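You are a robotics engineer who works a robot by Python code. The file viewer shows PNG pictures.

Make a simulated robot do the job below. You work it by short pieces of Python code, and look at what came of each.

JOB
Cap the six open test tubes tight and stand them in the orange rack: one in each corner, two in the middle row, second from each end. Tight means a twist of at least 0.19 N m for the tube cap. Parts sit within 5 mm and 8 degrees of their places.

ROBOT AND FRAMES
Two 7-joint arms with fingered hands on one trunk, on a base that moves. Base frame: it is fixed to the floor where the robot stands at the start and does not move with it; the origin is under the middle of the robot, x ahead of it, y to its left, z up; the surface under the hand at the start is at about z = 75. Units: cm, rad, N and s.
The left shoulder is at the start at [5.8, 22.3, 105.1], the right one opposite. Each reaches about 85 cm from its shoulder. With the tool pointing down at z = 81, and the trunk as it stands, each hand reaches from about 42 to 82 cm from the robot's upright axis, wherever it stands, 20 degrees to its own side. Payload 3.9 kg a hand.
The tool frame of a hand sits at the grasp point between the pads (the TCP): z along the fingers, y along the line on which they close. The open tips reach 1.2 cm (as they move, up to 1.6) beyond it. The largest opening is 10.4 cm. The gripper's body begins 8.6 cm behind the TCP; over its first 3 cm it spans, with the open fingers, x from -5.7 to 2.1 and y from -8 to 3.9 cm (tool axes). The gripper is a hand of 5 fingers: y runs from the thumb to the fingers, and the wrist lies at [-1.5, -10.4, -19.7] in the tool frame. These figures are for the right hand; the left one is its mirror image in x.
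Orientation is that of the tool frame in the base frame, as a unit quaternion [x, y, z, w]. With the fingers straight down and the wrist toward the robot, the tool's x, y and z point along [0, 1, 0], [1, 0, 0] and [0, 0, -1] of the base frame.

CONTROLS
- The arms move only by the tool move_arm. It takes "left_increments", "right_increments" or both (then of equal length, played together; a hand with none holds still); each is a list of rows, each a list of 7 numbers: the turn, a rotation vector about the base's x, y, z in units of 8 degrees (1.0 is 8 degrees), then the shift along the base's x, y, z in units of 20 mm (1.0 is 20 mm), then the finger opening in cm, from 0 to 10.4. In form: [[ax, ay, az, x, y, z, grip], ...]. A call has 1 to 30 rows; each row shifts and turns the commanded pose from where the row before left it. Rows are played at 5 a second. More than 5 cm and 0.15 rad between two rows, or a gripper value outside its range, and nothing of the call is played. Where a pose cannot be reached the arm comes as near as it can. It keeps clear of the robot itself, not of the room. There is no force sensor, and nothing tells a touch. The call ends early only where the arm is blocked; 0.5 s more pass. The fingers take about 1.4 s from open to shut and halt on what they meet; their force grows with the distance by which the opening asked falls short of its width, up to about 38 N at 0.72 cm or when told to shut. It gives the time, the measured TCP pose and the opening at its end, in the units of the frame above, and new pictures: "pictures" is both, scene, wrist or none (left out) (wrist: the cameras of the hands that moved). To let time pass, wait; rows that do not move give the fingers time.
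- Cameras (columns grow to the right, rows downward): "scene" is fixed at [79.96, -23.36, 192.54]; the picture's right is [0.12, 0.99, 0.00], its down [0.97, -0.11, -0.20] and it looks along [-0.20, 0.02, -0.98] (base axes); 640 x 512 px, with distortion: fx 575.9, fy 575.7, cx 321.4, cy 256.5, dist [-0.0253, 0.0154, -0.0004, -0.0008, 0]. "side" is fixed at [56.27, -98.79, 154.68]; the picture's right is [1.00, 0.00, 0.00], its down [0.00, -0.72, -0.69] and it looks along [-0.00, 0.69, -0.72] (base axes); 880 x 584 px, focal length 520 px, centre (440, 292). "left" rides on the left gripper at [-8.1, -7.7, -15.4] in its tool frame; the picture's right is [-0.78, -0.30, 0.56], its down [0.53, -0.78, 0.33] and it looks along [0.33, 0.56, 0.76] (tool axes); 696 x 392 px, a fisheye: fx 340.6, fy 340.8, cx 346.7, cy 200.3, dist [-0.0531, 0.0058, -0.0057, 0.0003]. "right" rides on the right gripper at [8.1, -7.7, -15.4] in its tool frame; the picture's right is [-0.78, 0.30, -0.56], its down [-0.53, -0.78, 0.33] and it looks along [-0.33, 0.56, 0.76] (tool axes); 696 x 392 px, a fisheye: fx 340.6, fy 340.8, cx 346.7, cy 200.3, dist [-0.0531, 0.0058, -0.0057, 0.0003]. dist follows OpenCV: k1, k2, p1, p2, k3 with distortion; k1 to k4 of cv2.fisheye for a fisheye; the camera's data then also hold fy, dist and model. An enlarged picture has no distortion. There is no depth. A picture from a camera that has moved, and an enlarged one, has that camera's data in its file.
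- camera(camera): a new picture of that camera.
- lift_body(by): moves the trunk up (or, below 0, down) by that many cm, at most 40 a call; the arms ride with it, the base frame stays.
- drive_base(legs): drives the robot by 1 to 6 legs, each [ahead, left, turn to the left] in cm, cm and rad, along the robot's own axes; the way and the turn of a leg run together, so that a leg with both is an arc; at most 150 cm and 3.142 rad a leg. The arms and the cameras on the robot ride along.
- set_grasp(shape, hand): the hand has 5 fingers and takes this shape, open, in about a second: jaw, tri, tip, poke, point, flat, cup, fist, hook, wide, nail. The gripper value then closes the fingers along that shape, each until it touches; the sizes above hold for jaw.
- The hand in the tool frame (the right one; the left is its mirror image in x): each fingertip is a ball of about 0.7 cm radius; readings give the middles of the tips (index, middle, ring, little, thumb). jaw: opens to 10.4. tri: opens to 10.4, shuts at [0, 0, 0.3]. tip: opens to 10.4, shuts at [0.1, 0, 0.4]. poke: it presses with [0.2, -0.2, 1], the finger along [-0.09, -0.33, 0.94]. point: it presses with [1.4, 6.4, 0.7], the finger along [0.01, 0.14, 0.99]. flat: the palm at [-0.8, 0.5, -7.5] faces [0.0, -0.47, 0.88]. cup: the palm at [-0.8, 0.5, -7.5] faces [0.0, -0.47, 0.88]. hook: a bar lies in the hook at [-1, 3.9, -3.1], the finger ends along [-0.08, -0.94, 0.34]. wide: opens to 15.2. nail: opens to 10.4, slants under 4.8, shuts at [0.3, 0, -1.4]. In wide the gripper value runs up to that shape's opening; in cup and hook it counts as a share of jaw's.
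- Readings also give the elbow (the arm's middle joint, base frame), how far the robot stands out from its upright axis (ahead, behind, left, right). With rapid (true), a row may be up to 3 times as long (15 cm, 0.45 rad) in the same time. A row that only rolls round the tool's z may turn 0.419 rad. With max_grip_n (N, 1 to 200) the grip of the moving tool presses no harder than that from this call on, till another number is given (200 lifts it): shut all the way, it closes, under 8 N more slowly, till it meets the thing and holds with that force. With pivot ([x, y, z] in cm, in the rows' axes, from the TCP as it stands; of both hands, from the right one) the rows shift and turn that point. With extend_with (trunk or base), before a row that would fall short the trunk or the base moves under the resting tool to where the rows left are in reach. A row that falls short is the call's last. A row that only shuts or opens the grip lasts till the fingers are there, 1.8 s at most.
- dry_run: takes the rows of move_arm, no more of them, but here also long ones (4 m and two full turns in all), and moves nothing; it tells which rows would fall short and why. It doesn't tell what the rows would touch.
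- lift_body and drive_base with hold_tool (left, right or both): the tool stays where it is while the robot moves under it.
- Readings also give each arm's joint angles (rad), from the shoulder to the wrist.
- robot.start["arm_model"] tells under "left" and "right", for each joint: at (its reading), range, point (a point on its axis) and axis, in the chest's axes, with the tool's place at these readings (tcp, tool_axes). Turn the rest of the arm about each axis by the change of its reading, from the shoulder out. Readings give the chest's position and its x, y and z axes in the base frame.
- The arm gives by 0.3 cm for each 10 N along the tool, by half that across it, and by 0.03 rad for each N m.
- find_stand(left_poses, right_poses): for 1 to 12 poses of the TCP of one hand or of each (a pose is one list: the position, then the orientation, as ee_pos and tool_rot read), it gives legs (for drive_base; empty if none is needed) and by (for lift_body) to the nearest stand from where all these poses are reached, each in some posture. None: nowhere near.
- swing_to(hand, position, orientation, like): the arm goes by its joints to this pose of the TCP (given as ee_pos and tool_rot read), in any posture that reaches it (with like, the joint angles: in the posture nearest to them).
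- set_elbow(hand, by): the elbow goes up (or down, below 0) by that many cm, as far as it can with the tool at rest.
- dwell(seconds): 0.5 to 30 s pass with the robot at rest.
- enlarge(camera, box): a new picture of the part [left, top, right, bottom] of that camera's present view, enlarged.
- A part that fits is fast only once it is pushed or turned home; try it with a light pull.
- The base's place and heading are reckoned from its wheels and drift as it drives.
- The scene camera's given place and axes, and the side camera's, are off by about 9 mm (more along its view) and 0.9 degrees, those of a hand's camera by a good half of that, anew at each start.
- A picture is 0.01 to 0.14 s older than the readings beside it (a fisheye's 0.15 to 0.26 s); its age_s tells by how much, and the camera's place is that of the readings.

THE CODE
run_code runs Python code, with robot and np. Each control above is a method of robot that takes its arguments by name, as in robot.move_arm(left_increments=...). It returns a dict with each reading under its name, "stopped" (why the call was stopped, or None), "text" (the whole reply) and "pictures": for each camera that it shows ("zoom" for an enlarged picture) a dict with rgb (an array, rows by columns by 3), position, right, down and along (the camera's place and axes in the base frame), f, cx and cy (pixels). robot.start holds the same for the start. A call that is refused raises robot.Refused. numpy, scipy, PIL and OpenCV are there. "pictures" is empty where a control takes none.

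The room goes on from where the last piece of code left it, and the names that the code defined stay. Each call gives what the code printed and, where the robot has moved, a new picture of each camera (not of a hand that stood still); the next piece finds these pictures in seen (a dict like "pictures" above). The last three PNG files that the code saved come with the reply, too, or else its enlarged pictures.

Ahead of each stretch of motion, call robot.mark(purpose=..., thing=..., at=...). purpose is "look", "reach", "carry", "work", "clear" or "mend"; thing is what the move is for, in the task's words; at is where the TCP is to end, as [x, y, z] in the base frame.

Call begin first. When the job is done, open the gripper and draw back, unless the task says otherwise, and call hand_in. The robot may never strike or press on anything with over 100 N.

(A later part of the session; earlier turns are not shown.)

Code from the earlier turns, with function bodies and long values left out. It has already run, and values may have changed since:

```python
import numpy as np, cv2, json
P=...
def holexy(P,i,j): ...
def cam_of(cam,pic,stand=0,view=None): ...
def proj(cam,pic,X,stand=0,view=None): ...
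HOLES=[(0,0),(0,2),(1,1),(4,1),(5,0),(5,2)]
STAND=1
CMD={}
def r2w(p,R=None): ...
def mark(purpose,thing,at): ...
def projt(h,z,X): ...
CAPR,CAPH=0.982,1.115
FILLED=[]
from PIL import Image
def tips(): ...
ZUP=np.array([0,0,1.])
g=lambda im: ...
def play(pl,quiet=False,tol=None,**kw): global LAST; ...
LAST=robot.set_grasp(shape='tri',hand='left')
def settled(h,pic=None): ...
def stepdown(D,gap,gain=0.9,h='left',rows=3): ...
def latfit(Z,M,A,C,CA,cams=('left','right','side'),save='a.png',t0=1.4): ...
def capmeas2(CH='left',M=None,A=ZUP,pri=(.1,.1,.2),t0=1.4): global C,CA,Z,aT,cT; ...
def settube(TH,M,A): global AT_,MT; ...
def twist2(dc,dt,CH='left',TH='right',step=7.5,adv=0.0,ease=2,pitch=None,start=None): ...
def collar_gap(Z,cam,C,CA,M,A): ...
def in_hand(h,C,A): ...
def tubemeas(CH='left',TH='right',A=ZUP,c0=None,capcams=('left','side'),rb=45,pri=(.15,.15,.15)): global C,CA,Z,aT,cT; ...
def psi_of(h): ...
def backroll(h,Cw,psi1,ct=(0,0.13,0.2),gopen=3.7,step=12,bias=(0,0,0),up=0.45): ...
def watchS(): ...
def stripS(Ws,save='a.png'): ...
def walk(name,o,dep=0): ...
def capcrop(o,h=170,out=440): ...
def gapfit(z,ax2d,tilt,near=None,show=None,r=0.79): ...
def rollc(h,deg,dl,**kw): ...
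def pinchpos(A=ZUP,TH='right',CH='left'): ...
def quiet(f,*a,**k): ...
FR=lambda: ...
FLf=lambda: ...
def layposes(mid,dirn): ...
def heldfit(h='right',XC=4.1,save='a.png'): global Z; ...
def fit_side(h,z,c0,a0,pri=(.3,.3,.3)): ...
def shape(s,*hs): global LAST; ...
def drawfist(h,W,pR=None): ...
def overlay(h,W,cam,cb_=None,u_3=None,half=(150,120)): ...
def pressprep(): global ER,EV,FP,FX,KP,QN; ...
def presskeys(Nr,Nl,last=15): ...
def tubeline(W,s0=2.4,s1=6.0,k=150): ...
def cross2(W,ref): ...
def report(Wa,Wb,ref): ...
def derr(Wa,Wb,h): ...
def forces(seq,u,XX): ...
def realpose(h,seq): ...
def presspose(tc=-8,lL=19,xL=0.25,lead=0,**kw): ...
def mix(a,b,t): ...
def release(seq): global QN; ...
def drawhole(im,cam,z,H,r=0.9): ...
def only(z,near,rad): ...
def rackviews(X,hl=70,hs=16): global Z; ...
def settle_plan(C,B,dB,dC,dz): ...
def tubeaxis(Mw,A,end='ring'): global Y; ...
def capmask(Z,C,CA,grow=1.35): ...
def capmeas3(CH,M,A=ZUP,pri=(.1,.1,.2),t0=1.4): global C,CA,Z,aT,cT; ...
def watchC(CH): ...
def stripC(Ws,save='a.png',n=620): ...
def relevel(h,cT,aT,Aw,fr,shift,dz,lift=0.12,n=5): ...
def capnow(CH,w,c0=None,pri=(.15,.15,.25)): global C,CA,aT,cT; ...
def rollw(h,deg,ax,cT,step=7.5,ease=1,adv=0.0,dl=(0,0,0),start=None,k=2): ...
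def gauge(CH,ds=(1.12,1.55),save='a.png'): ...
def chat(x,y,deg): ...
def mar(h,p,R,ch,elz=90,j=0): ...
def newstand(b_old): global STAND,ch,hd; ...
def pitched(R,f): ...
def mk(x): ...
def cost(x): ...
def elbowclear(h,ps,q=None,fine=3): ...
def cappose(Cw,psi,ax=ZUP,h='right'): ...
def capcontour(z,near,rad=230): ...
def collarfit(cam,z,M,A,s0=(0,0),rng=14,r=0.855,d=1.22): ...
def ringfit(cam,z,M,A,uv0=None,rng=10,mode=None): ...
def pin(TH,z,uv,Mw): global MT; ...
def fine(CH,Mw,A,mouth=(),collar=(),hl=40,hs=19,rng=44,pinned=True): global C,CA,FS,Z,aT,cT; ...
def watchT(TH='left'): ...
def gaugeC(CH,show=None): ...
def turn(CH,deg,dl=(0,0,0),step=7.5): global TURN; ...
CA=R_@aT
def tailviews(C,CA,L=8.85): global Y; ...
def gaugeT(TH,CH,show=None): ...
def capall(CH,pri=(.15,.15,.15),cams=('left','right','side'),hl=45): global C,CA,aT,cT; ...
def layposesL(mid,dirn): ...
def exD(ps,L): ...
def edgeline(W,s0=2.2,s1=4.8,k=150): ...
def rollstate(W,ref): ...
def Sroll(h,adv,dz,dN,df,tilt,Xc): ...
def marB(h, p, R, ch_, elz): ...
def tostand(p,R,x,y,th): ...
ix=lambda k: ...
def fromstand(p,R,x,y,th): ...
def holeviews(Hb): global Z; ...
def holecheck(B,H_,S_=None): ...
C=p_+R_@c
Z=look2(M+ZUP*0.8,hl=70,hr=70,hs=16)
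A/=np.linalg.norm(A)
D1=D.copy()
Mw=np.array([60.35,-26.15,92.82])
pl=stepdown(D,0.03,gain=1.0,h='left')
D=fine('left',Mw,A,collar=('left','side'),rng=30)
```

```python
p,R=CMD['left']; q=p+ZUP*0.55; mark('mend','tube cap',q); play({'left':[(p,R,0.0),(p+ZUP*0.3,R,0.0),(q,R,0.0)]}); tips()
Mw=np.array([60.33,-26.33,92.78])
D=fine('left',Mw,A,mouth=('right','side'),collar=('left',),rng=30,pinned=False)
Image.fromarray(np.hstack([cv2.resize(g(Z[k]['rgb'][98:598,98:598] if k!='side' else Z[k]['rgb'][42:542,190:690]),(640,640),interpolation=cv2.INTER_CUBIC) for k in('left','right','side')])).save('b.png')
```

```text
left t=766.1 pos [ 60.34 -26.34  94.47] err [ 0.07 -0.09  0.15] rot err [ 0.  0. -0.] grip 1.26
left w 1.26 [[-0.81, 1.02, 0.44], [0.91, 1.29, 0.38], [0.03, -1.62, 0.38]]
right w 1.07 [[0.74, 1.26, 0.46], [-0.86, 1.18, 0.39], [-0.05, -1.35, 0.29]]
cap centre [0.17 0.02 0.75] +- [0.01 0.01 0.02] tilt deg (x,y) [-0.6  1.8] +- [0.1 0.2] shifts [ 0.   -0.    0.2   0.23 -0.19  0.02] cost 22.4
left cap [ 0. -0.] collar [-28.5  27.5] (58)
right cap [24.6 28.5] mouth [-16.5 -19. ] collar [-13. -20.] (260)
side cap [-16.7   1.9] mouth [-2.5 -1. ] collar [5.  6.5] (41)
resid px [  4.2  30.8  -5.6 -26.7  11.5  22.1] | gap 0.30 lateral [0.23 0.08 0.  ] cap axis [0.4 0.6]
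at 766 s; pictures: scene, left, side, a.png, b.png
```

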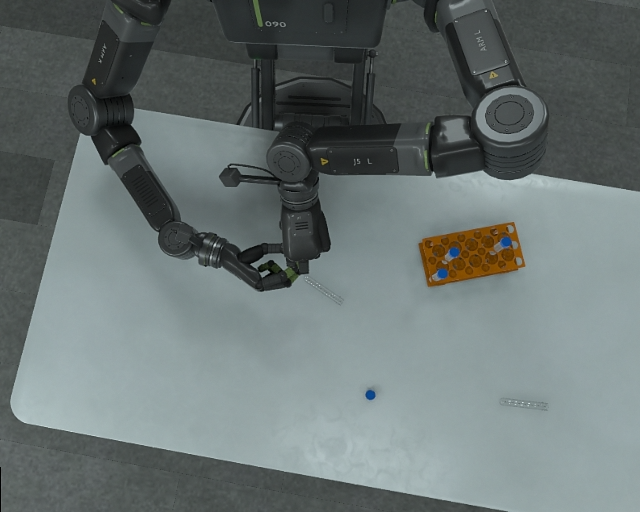

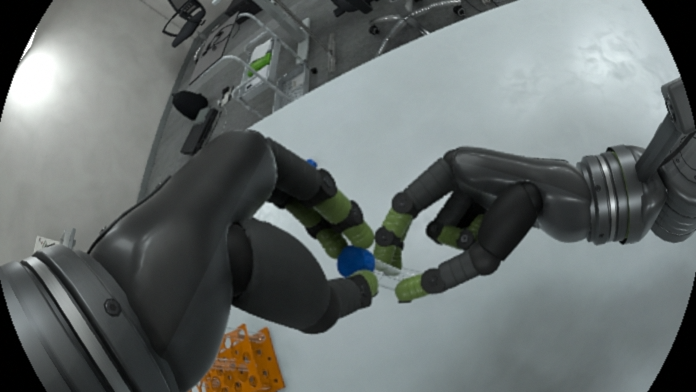

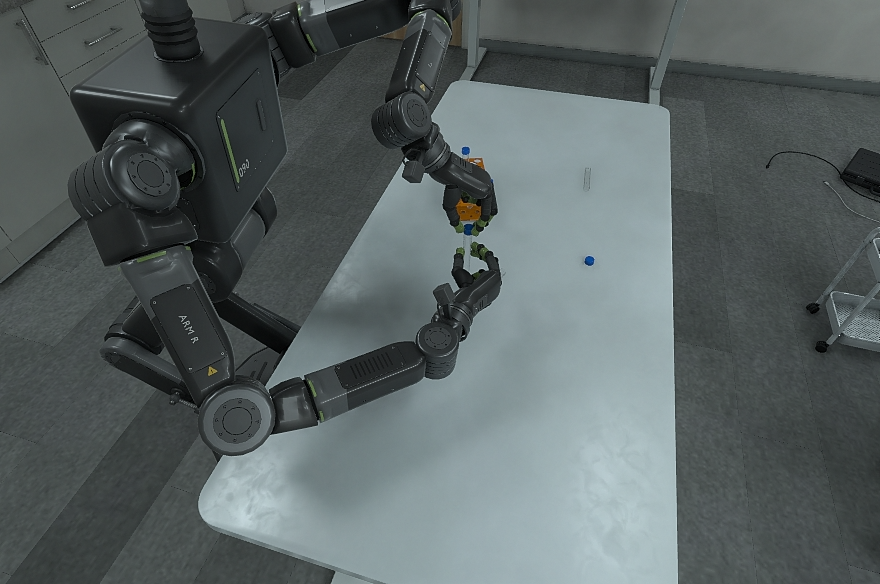

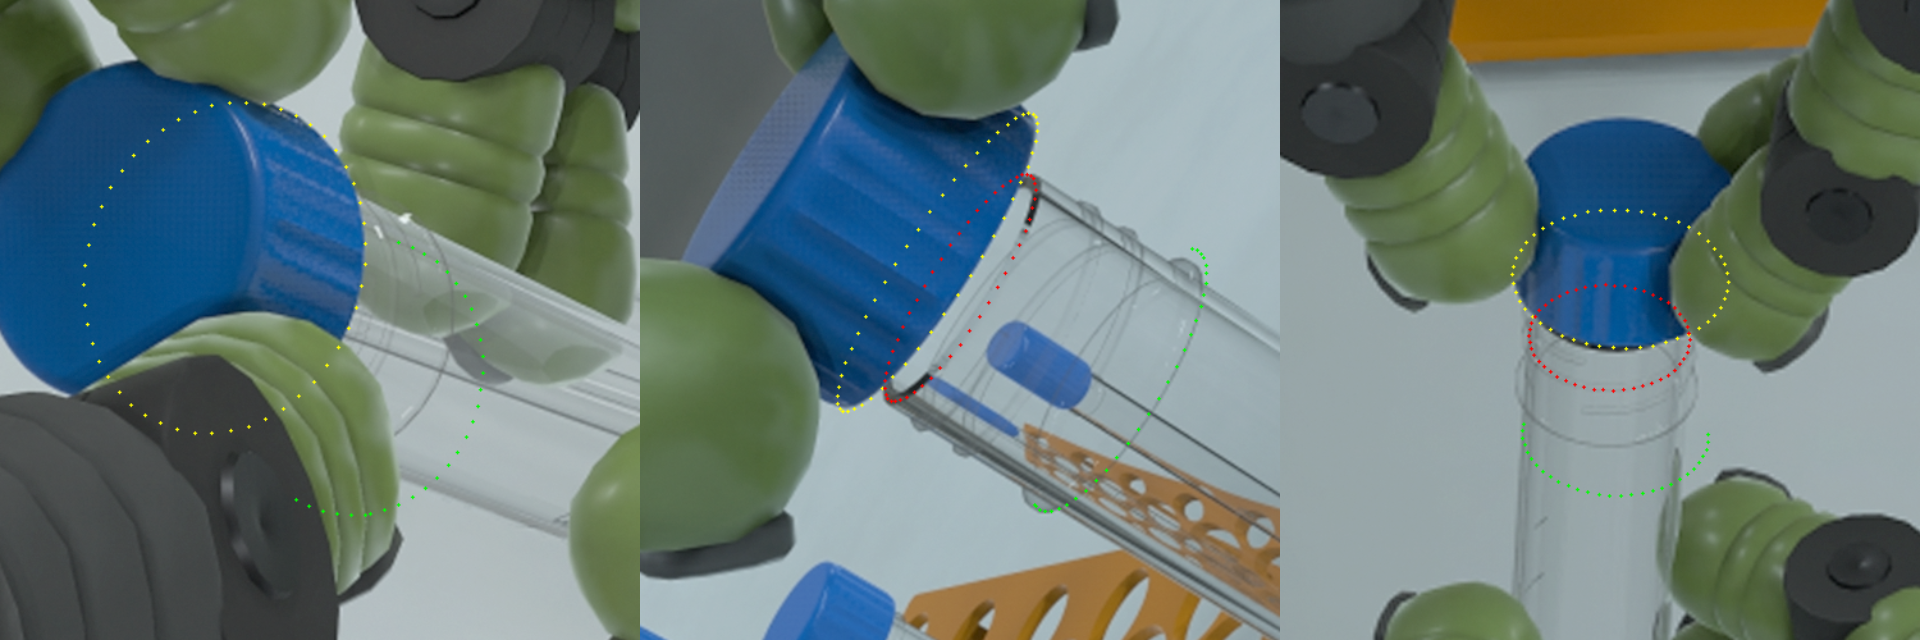

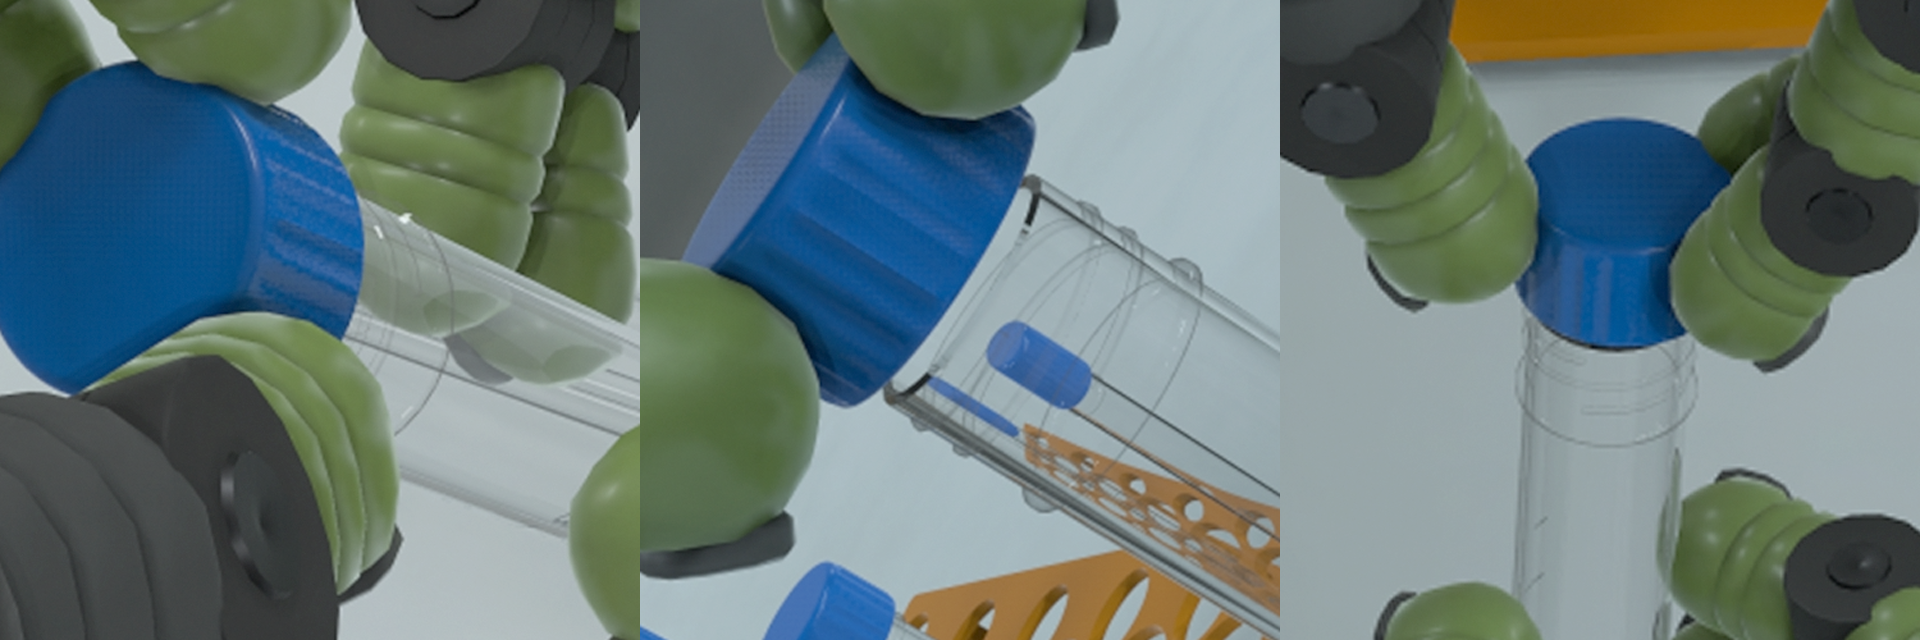

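```python
Mw=np.array([60.35,-26.12,92.86]); MT0=MT.copy()
D=fine('left',Mw,A,mouth=('right',),collar=('left','side'),rng=56,pinned=False)
u=proj('right',Z['right'],Mw,STAND)[0]+FS['right'][0]; print('mouth px',u,'old pin px',projt('right',Z['right'],MT0[None])[0])
for h in('left','right'):
    p,R=settled(h); pc,Rc=r2w(*CMD[h]); print(h,p-pc)
print(LAST['chest position'])
```

```text
cap centre [0.17 0.03 0.75] +- [0.01 0.01 0.02] tilt deg (x,y) [-0.6  1.8] +- [0.1 0.2] shifts [ 0.   -0.    0.2   0.23 -0.19  0.02] cost 21.5
left cap [ 0.  -0.1] collar [-24. -23.] (219)
right cap [24.3 28.4] mouth [  1. -12.] collar [  6. -13.] (261)
side cap [-16.8   1.8] collar [ -1.4 -15.6] (344)
resid px [ 0.9  2.7 -0.4 -2.1  1.5  1. ] | gap 0.20 lateral [0.08 0.   0.  ] cap axis [0.3 0.6]
mouth px [363.08 330.51] old pin px [362.93 328.72]
left [0.03 0.07 0.34]
right [-0.04  0.1  -0.06]
[14.71, -19.81, 114.89]
at 766 s; pictures: a.png
```

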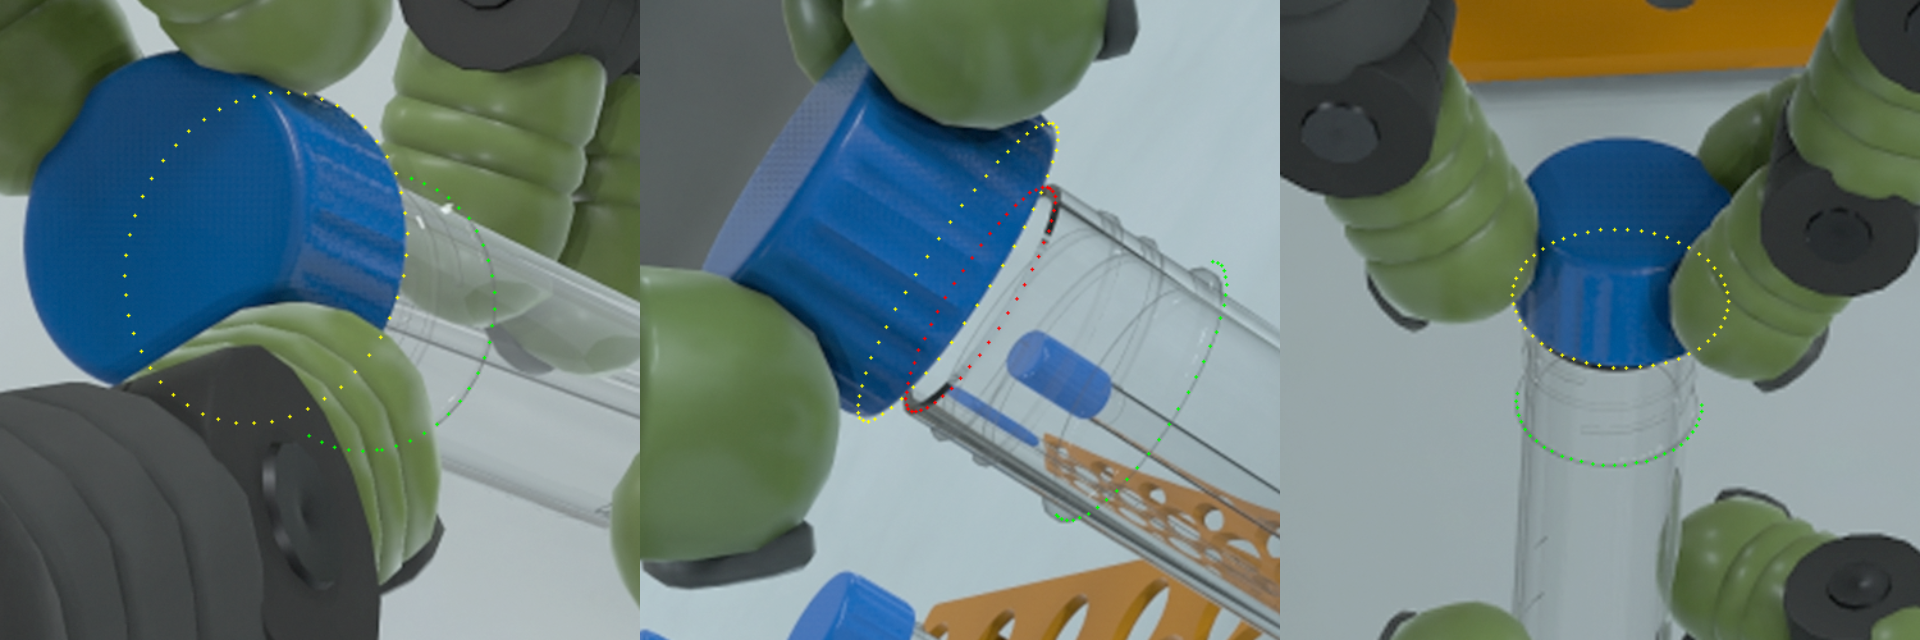

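```python
pin('right',Z['right'],u,Mw)
pl=stepdown(D,0.1,gain=0.9,h='left'); mark('work','tube cap',pl['left'][-1][0]); r=play(pl)
D=fine('left',Mw,A,collar=('left','side'),rng=50)
```

```text
mouth in tool [ 3.96 -0.04  0.56] was [ 3.92 -0.12  0.59]
left t=767.0 pos [ 60.29 -26.26  94.33] err [ 0.09 -0.01  0.12] rot err [ 0. -0. -0.] grip 1.26
cap centre [0.17 0.02 0.74] +- [0.01 0.01 0.02] tilt deg (x,y) [-0.4  2.1] +- [0.1 0.2] shifts [ 0.   -0.   -0.05  0.06 -0.16 -0.13] cost 16.5
left cap [-0.  -0.1] collar [ -7. -12.] (217)
right cap [-6.6  7.1] mouth [ 3.9 -9. ] collar [ 8.9 -9.5] (247)
side cap [-13.7 -11.5] collar [ -1.4 -12.7] (340)
resid px [ 1.   1.7  0.3 -1.5  0.5 -0.6] | gap 0.25 lateral [-0.04  0.06 -0.  ] cap axis [0.6 0.8]
at 767 s; pictures: scene, side, a.png
```

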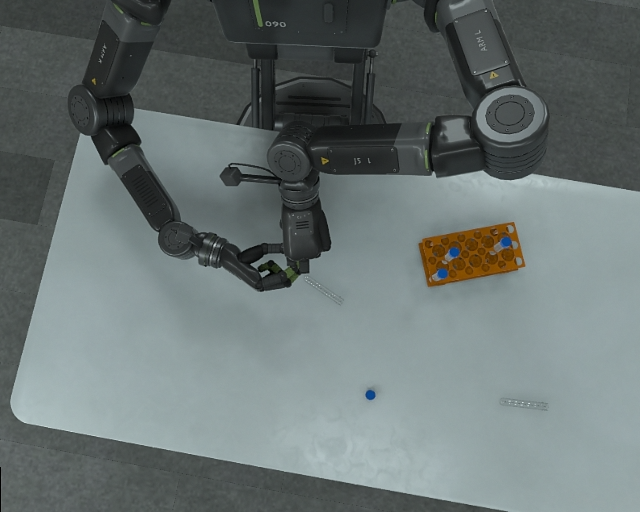

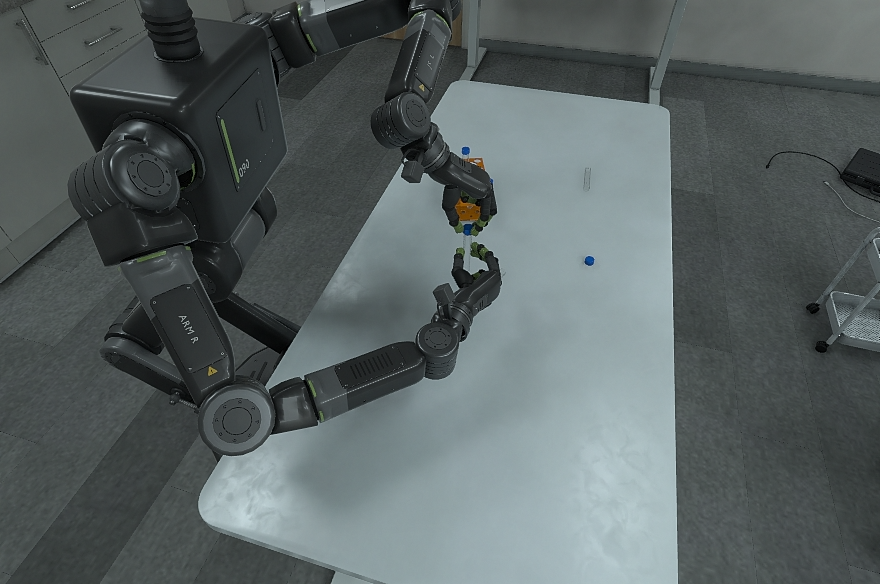

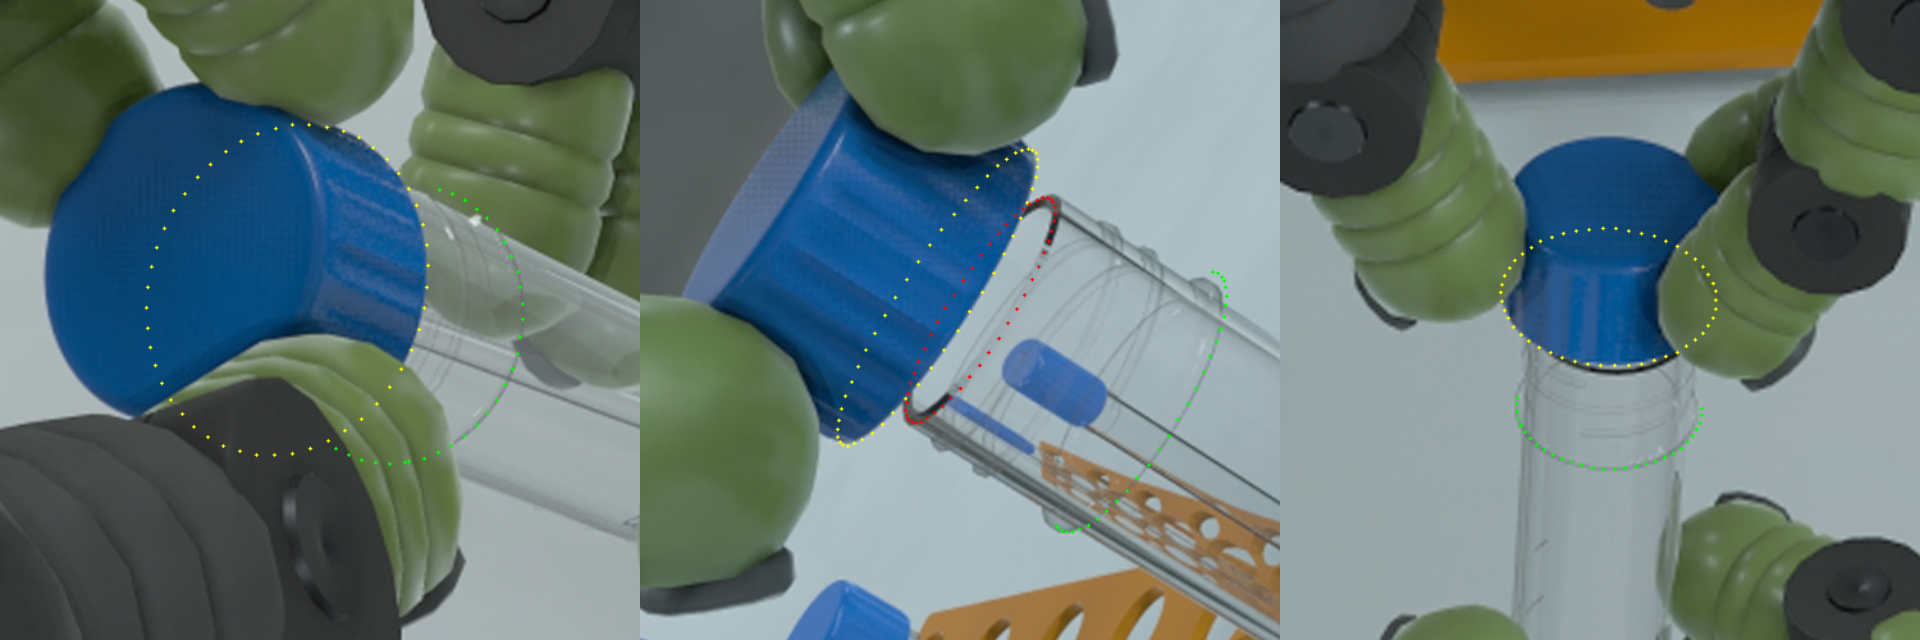

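```python
def stepS(D,gap,gain=0.8,h='left',hold=2):
    pl=stepdown(D,gap,gain=gain,h=h); pl[h]+= [pl[h][-1]]*hold; mark('work','tube cap',pl[h][-1][0]); return play(pl)
r=stepS(D,0.05); D=fine('left',Mw,A,collar=('left','side'),rng=50)
```

```text
left t=768.1 pos [ 60.23 -26.2   94.44] err [-0.    0.09  0.42] rot err [ 0. -0. -0.] grip 1.26
cap centre [0.17 0.03 0.76] +- [0.01 0.01 0.02] tilt deg (x,y) [-0.5  0.1] +- [0.1 0.3] shifts [ 0.   -0.    0.09  0.22 -0.2  -0.08] cost 659.0
left cap [-0.  -0.1] collar [-14.5 -15.1] (201)
right cap [10.5 24.5] mouth [ 2.3 -9.8] collar [ 0.3 -2.8] (227)
side cap [-17.2  -6.9] collar [-10.1 -18. ] (366)
resid px [ 1.3  5.   2.5 -7.1 -4.4 -0.4] | gap 0.05 lateral [-0.   -0.04 -0.  ] cap axis [-1.4  0.7]
at 768 s; pictures: scene, side, a.png
```

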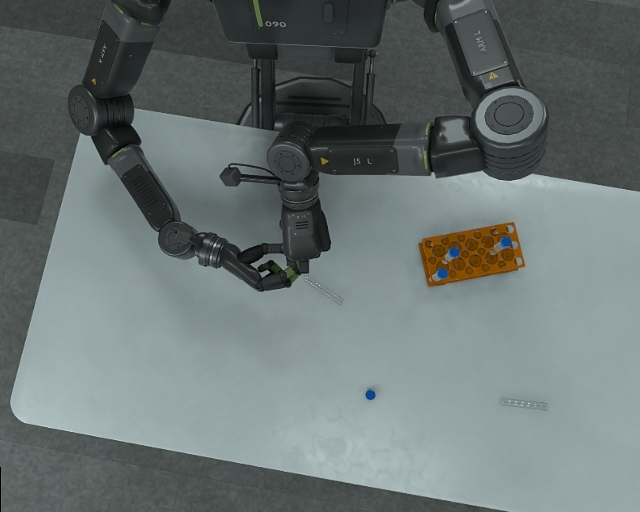

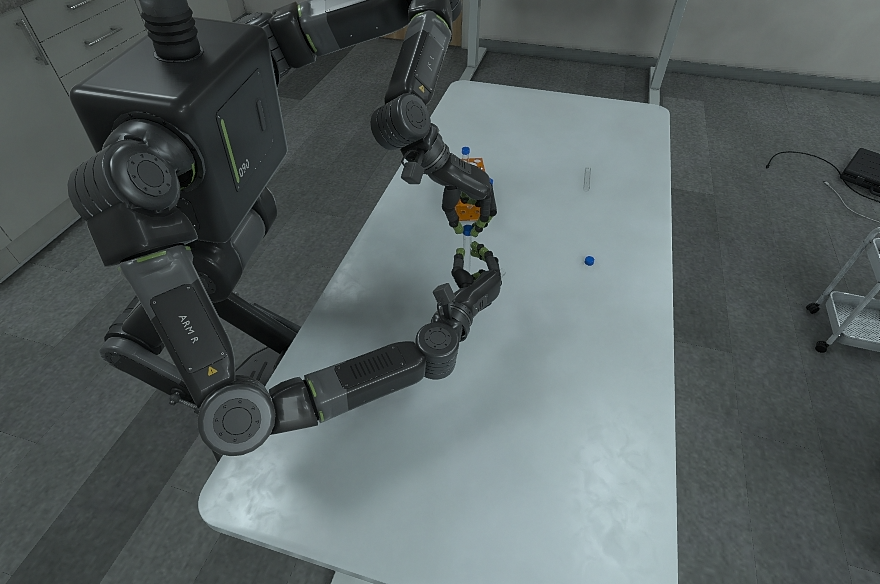

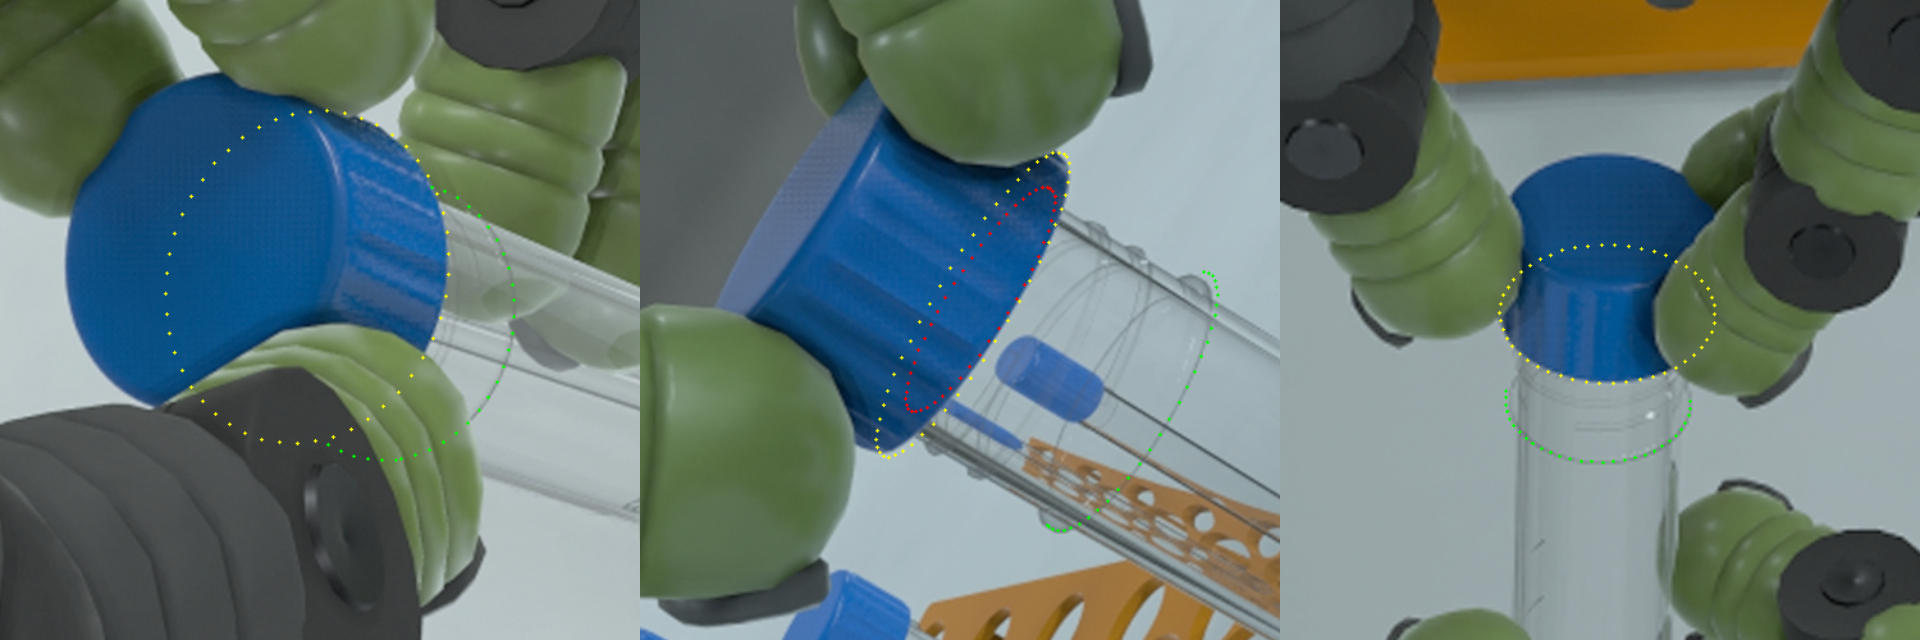

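```python
_capmask=capmask
def capmask(Z,C,CA,grow=1.35):
    o=_capmask(Z,C,CA,grow)
    for k in('left','right','side'):
        z=o[k]; im=z['rgb']; yy,xx=np.mgrid[:im.shape[0],:im.shape[1]]; a=im.astype(int)
        for n in FILLED:
            X=np.r_[holexy(P,*HOLES[n]),85.05]; u=proj(k,z,np.array([X,X+ZUP]),STAND); r=np.linalg.norm(u[1]-u[0])*1.9; pc,_=cam_of(k,z,STAND,None); ax=(C-pc)/np.linalg.norm(C-pc)
            if (X-pc)@ax<0: continue
            m=(np.hypot(xx-u[0,0],yy-u[0,1])<r)&(a[...,0]>38)&(a[...,2]-a[...,0]>14)
            if k==BGCAM: m=cv2.dilate(m.astype(np.uint8),np.ones((3,3)))>0; im[m]=a[m].mean(-1,keepdims=True).astype(np.uint8)
    return o
BGCAM='right'
D=fine('left',Mw,A,collar=('left','right','side'),rng=50,pinned=False)
```

```text
cap centre [0.17 0.03 0.74] +- [0.01 0.01 0.02] tilt deg (x,y) [0.  2.6] +- [0.1 0.2] shifts [ 0.   -0.    0.1   0.2  -0.2  -0.07] cost 25.2
left cap [-0.  -0.1] collar [-14.5 -15.1] (202)
right cap [12.1 23.8] collar [-4.4  4.4] (312)
side cap [-17.   -6.2] collar [-10.  -17.6] (364)
resid px [-0.4 -1.4 -0.4  1.7  0.6 -0.1] | gap 0.04 lateral [ 0.03 -0.05  0.  ] cap axis [1.  1.3]
at 768 s; pictures: a.png
```

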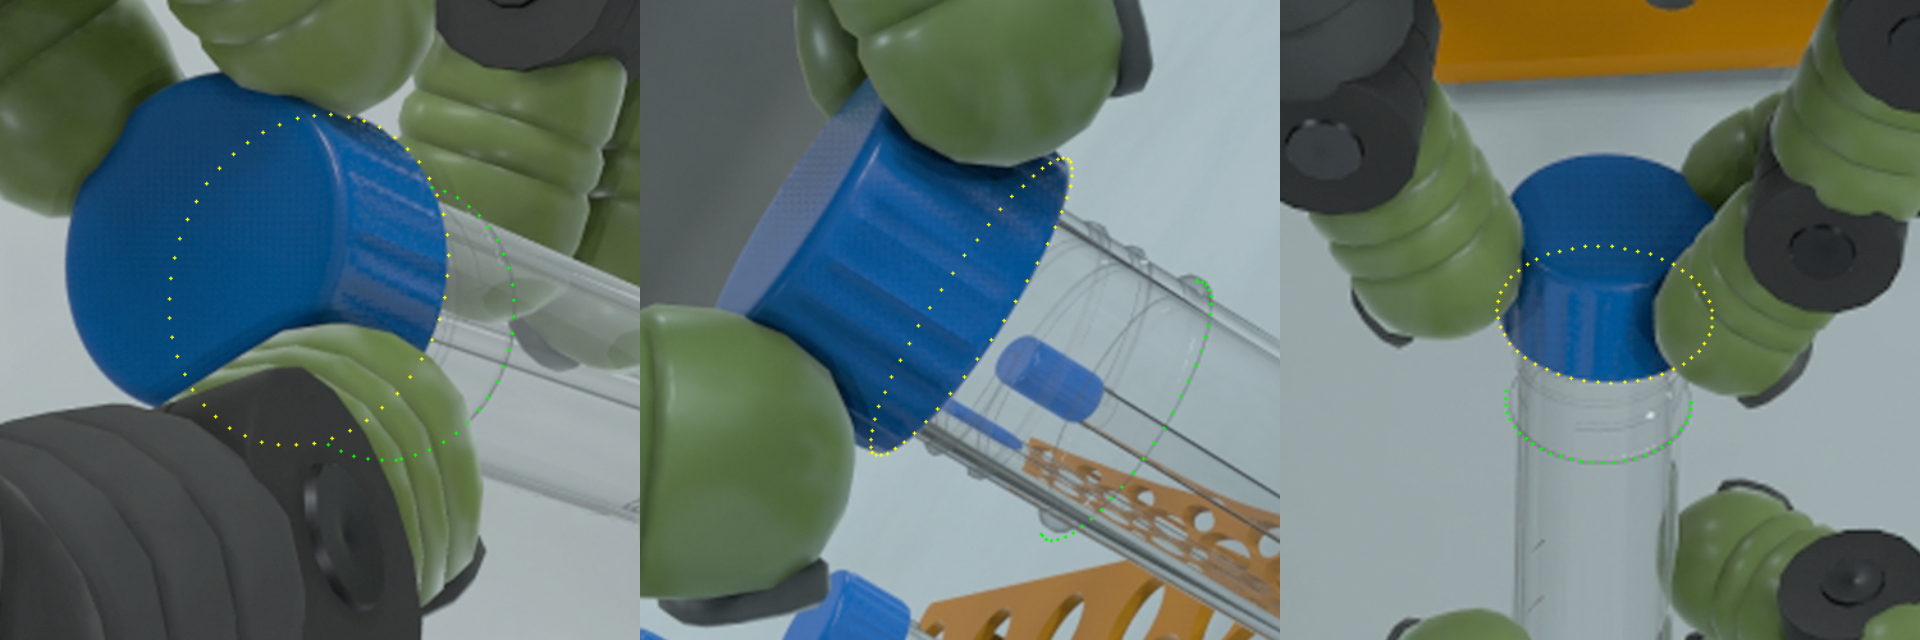

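```python
r=stepS(np.array([0.025,-0.02,0.04]),-0.16,gain=1); tips(); D=fine('left',Mw,A,collar=('left','right','side'),rng=50,pinned=False)
```

```text
left t=769.2 pos [ 60.11 -26.17  93.96] err [-0.1   0.1   0.14] rot err [ 0. -0. -0.] grip 1.26
left w 1.26 [[-0.81, 1.02, 0.44], [0.91, 1.29, 0.38], [0.03, -1.62, 0.38]]
right w 1.18 [[0.77, 1.17, 0.34], [-0.94, 1.26, 0.31], [0.13, -1.21, 0.33]]
cap centre [0.17 0.02 0.74] +- [0.01 0.01 0.02] tilt deg (x,y) [-0.5  2.2] +- [0.1 0.2] shifts [ 0.   -0.    0.16  0.1  -0.14  0.03] cost 22.5
left cap [-0.  -0.1] collar [-38.   -1.5] (183)
right cap [19.3 11.8] collar [-1.9 -9.6] (289)
side cap [-11.7   2.3] collar [ -3.9 -20.8] (349)
resid px [ 0.5  1.1  0.4 -1.3 -0.3 -0.4] | gap -0.19 lateral [-0.06 -0.02 -0.  ] cap axis [0.7 0.7]
at 769 s; pictures: scene, side, a.png
```

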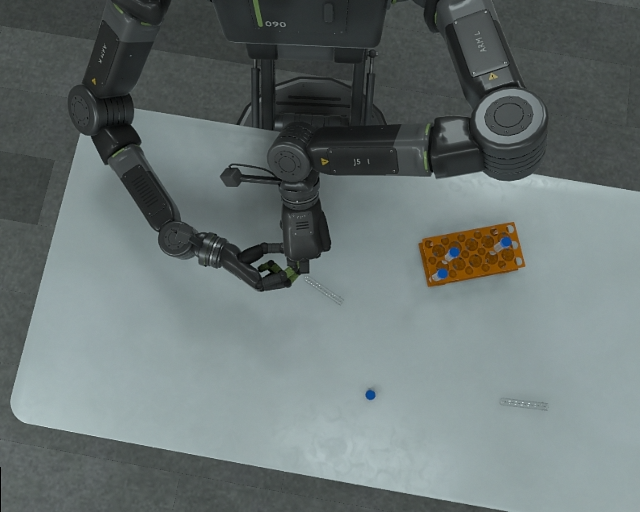

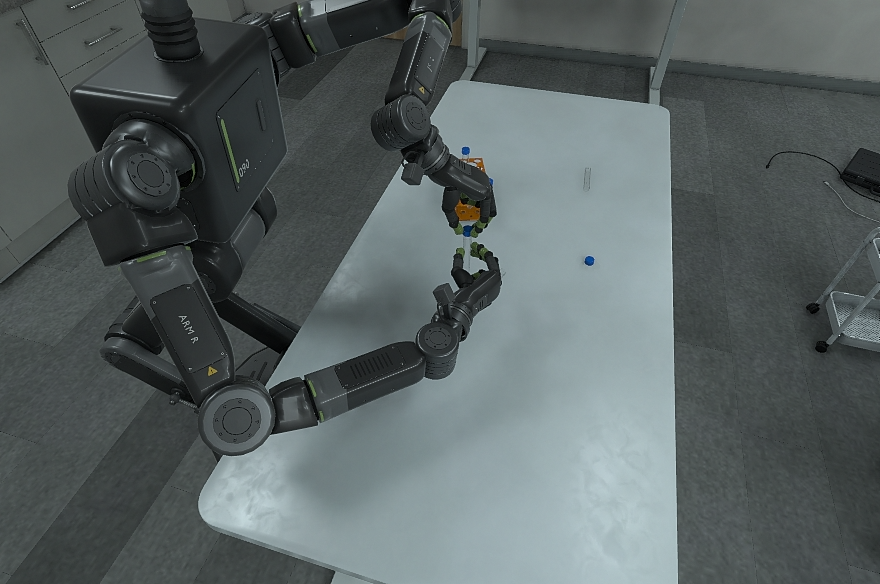

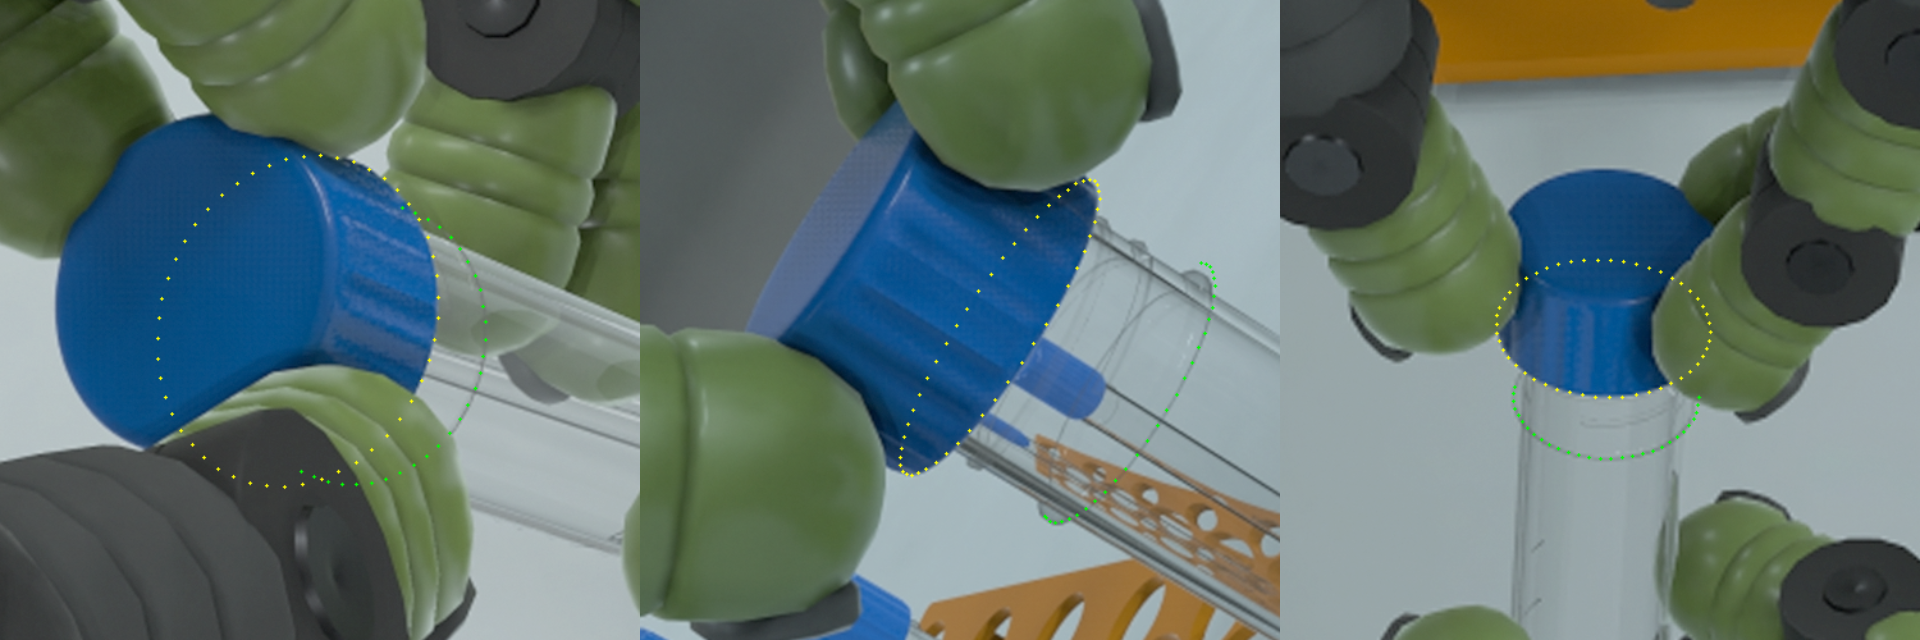

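```python
r=stepS(D,-0.45,gain=0.7); tips(); D=fine('left',Mw,A,collar=('left','right','side'),rng=56,pinned=False)
```

```text
left t=770.3 pos [ 60.28 -26.17  93.88] err [0.04 0.09 0.32] rot err [ 0. -0. -0.] grip 1.26
left w 1.26 [[-0.81, 1.02, 0.44], [0.91, 1.29, 0.38], [0.03, -1.62, 0.38]]
right w 1.17 [[0.77, 1.17, 0.34], [-0.94, 1.26, 0.31], [0.13, -1.21, 0.33]]
cap centre [0.16 0.02 0.73] +- [0.01 0.01 0.02] tilt deg (x,y) [0.2 2.5] +- [0.1 0.2] shifts [ 0.   -0.   -0.17  0.14 -0.29 -0.11] cost 23.8
left cap [ 0.  -0.1] collar [-18.5 -27.1] (157)
right cap [-20.5  16.8] collar [ -2.7 -13.1] (316)
side cap [-24.5  -9.4] collar [ -4.2 -20.7] (347)
resid px [ 1.8 -0.8  3.  -0.1 -2.6 -6.8] | gap -0.35 lateral [-0.05 -0.09 -0.  ] cap axis [0.9 1.5]
at 770 s; pictures: scene, side, a.png
```

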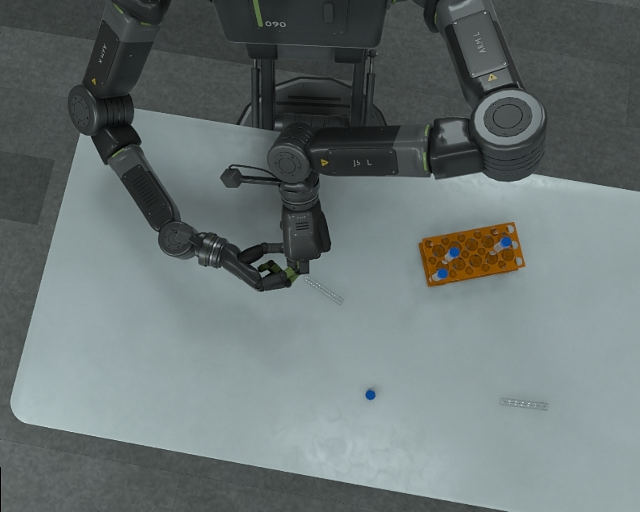

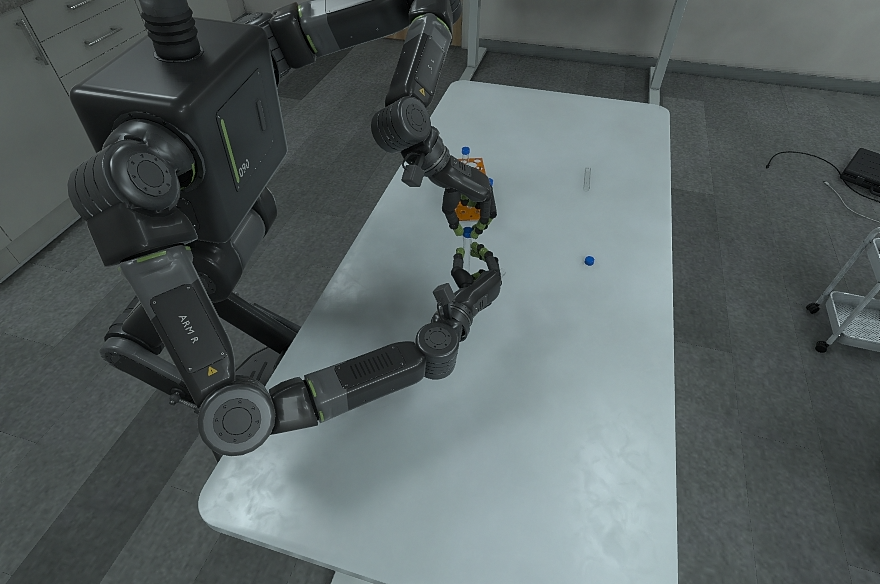

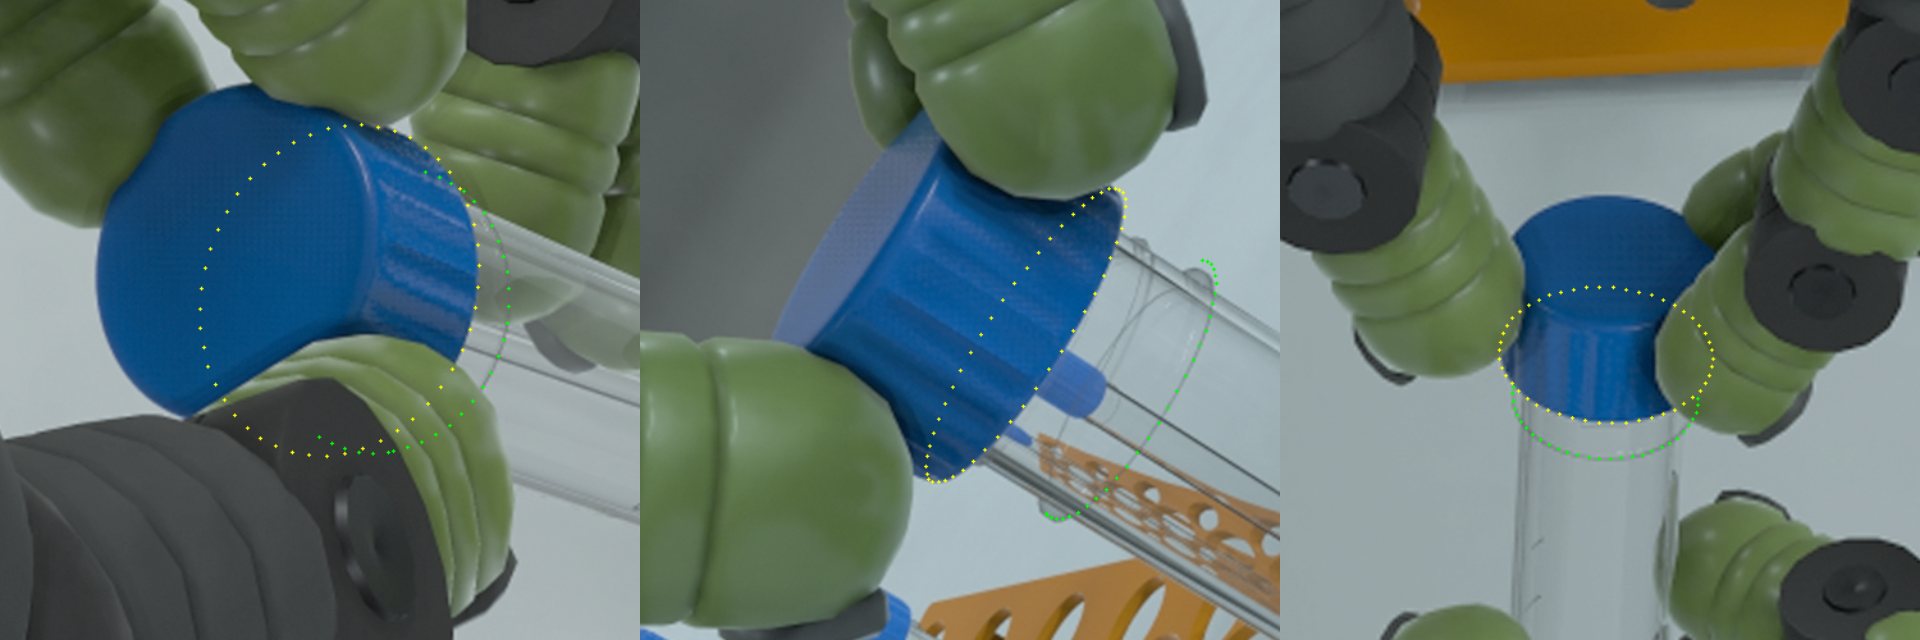

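```python
r=stepS(D,-0.55,gain=0.7); tips(); D=fine('left',Mw,A,collar=('left','right','side'),rng=56,pinned=False)
sh=[]; AX=A.copy(); gaugeT('right','left',sh); Image.fromarray(np.hstack(sh)).save('b.png')
```

```text
left t=771.4 pos [ 60.22 -26.06  93.65] err [-0.06  0.14  0.29] rot err [ 0. -0. -0.] grip 1.26
left w 1.26 [[-0.81, 1.02, 0.44], [0.91, 1.29, 0.38], [0.03, -1.62, 0.38]]
right w 1.12 [[0.77, 1.17, 0.34], [-0.94, 1.26, 0.31], [-0.01, -1.3, 0.22]]
cap centre [0.16 0.02 0.74] +- [0.01 0.01 0.02] tilt deg (x,y) [1.4 1.4] +- [0.1 0.2] shifts [ 0.   -0.    0.06  0.22 -0.25 -0.08] cost 129.9
left cap [ 0.  -0.2] collar [-27.5 -16.6] (163)
right cap [ 7.3 25.2] collar [-5.3  4.6] (280)
side cap [-21.2  -6.6] collar [ -6.6 -21.3] (335)
resid px [-0.6 -2.5 -1.4  3.8  2.6  0.1] | gap -0.55 lateral [0.04 0.   0.  ] cap axis [-0.1  2.7]
collar line 1.108 below cap centre; tilt 12 cost 147 score 451
at 771 s; pictures: scene, side, a.png, b.png
```

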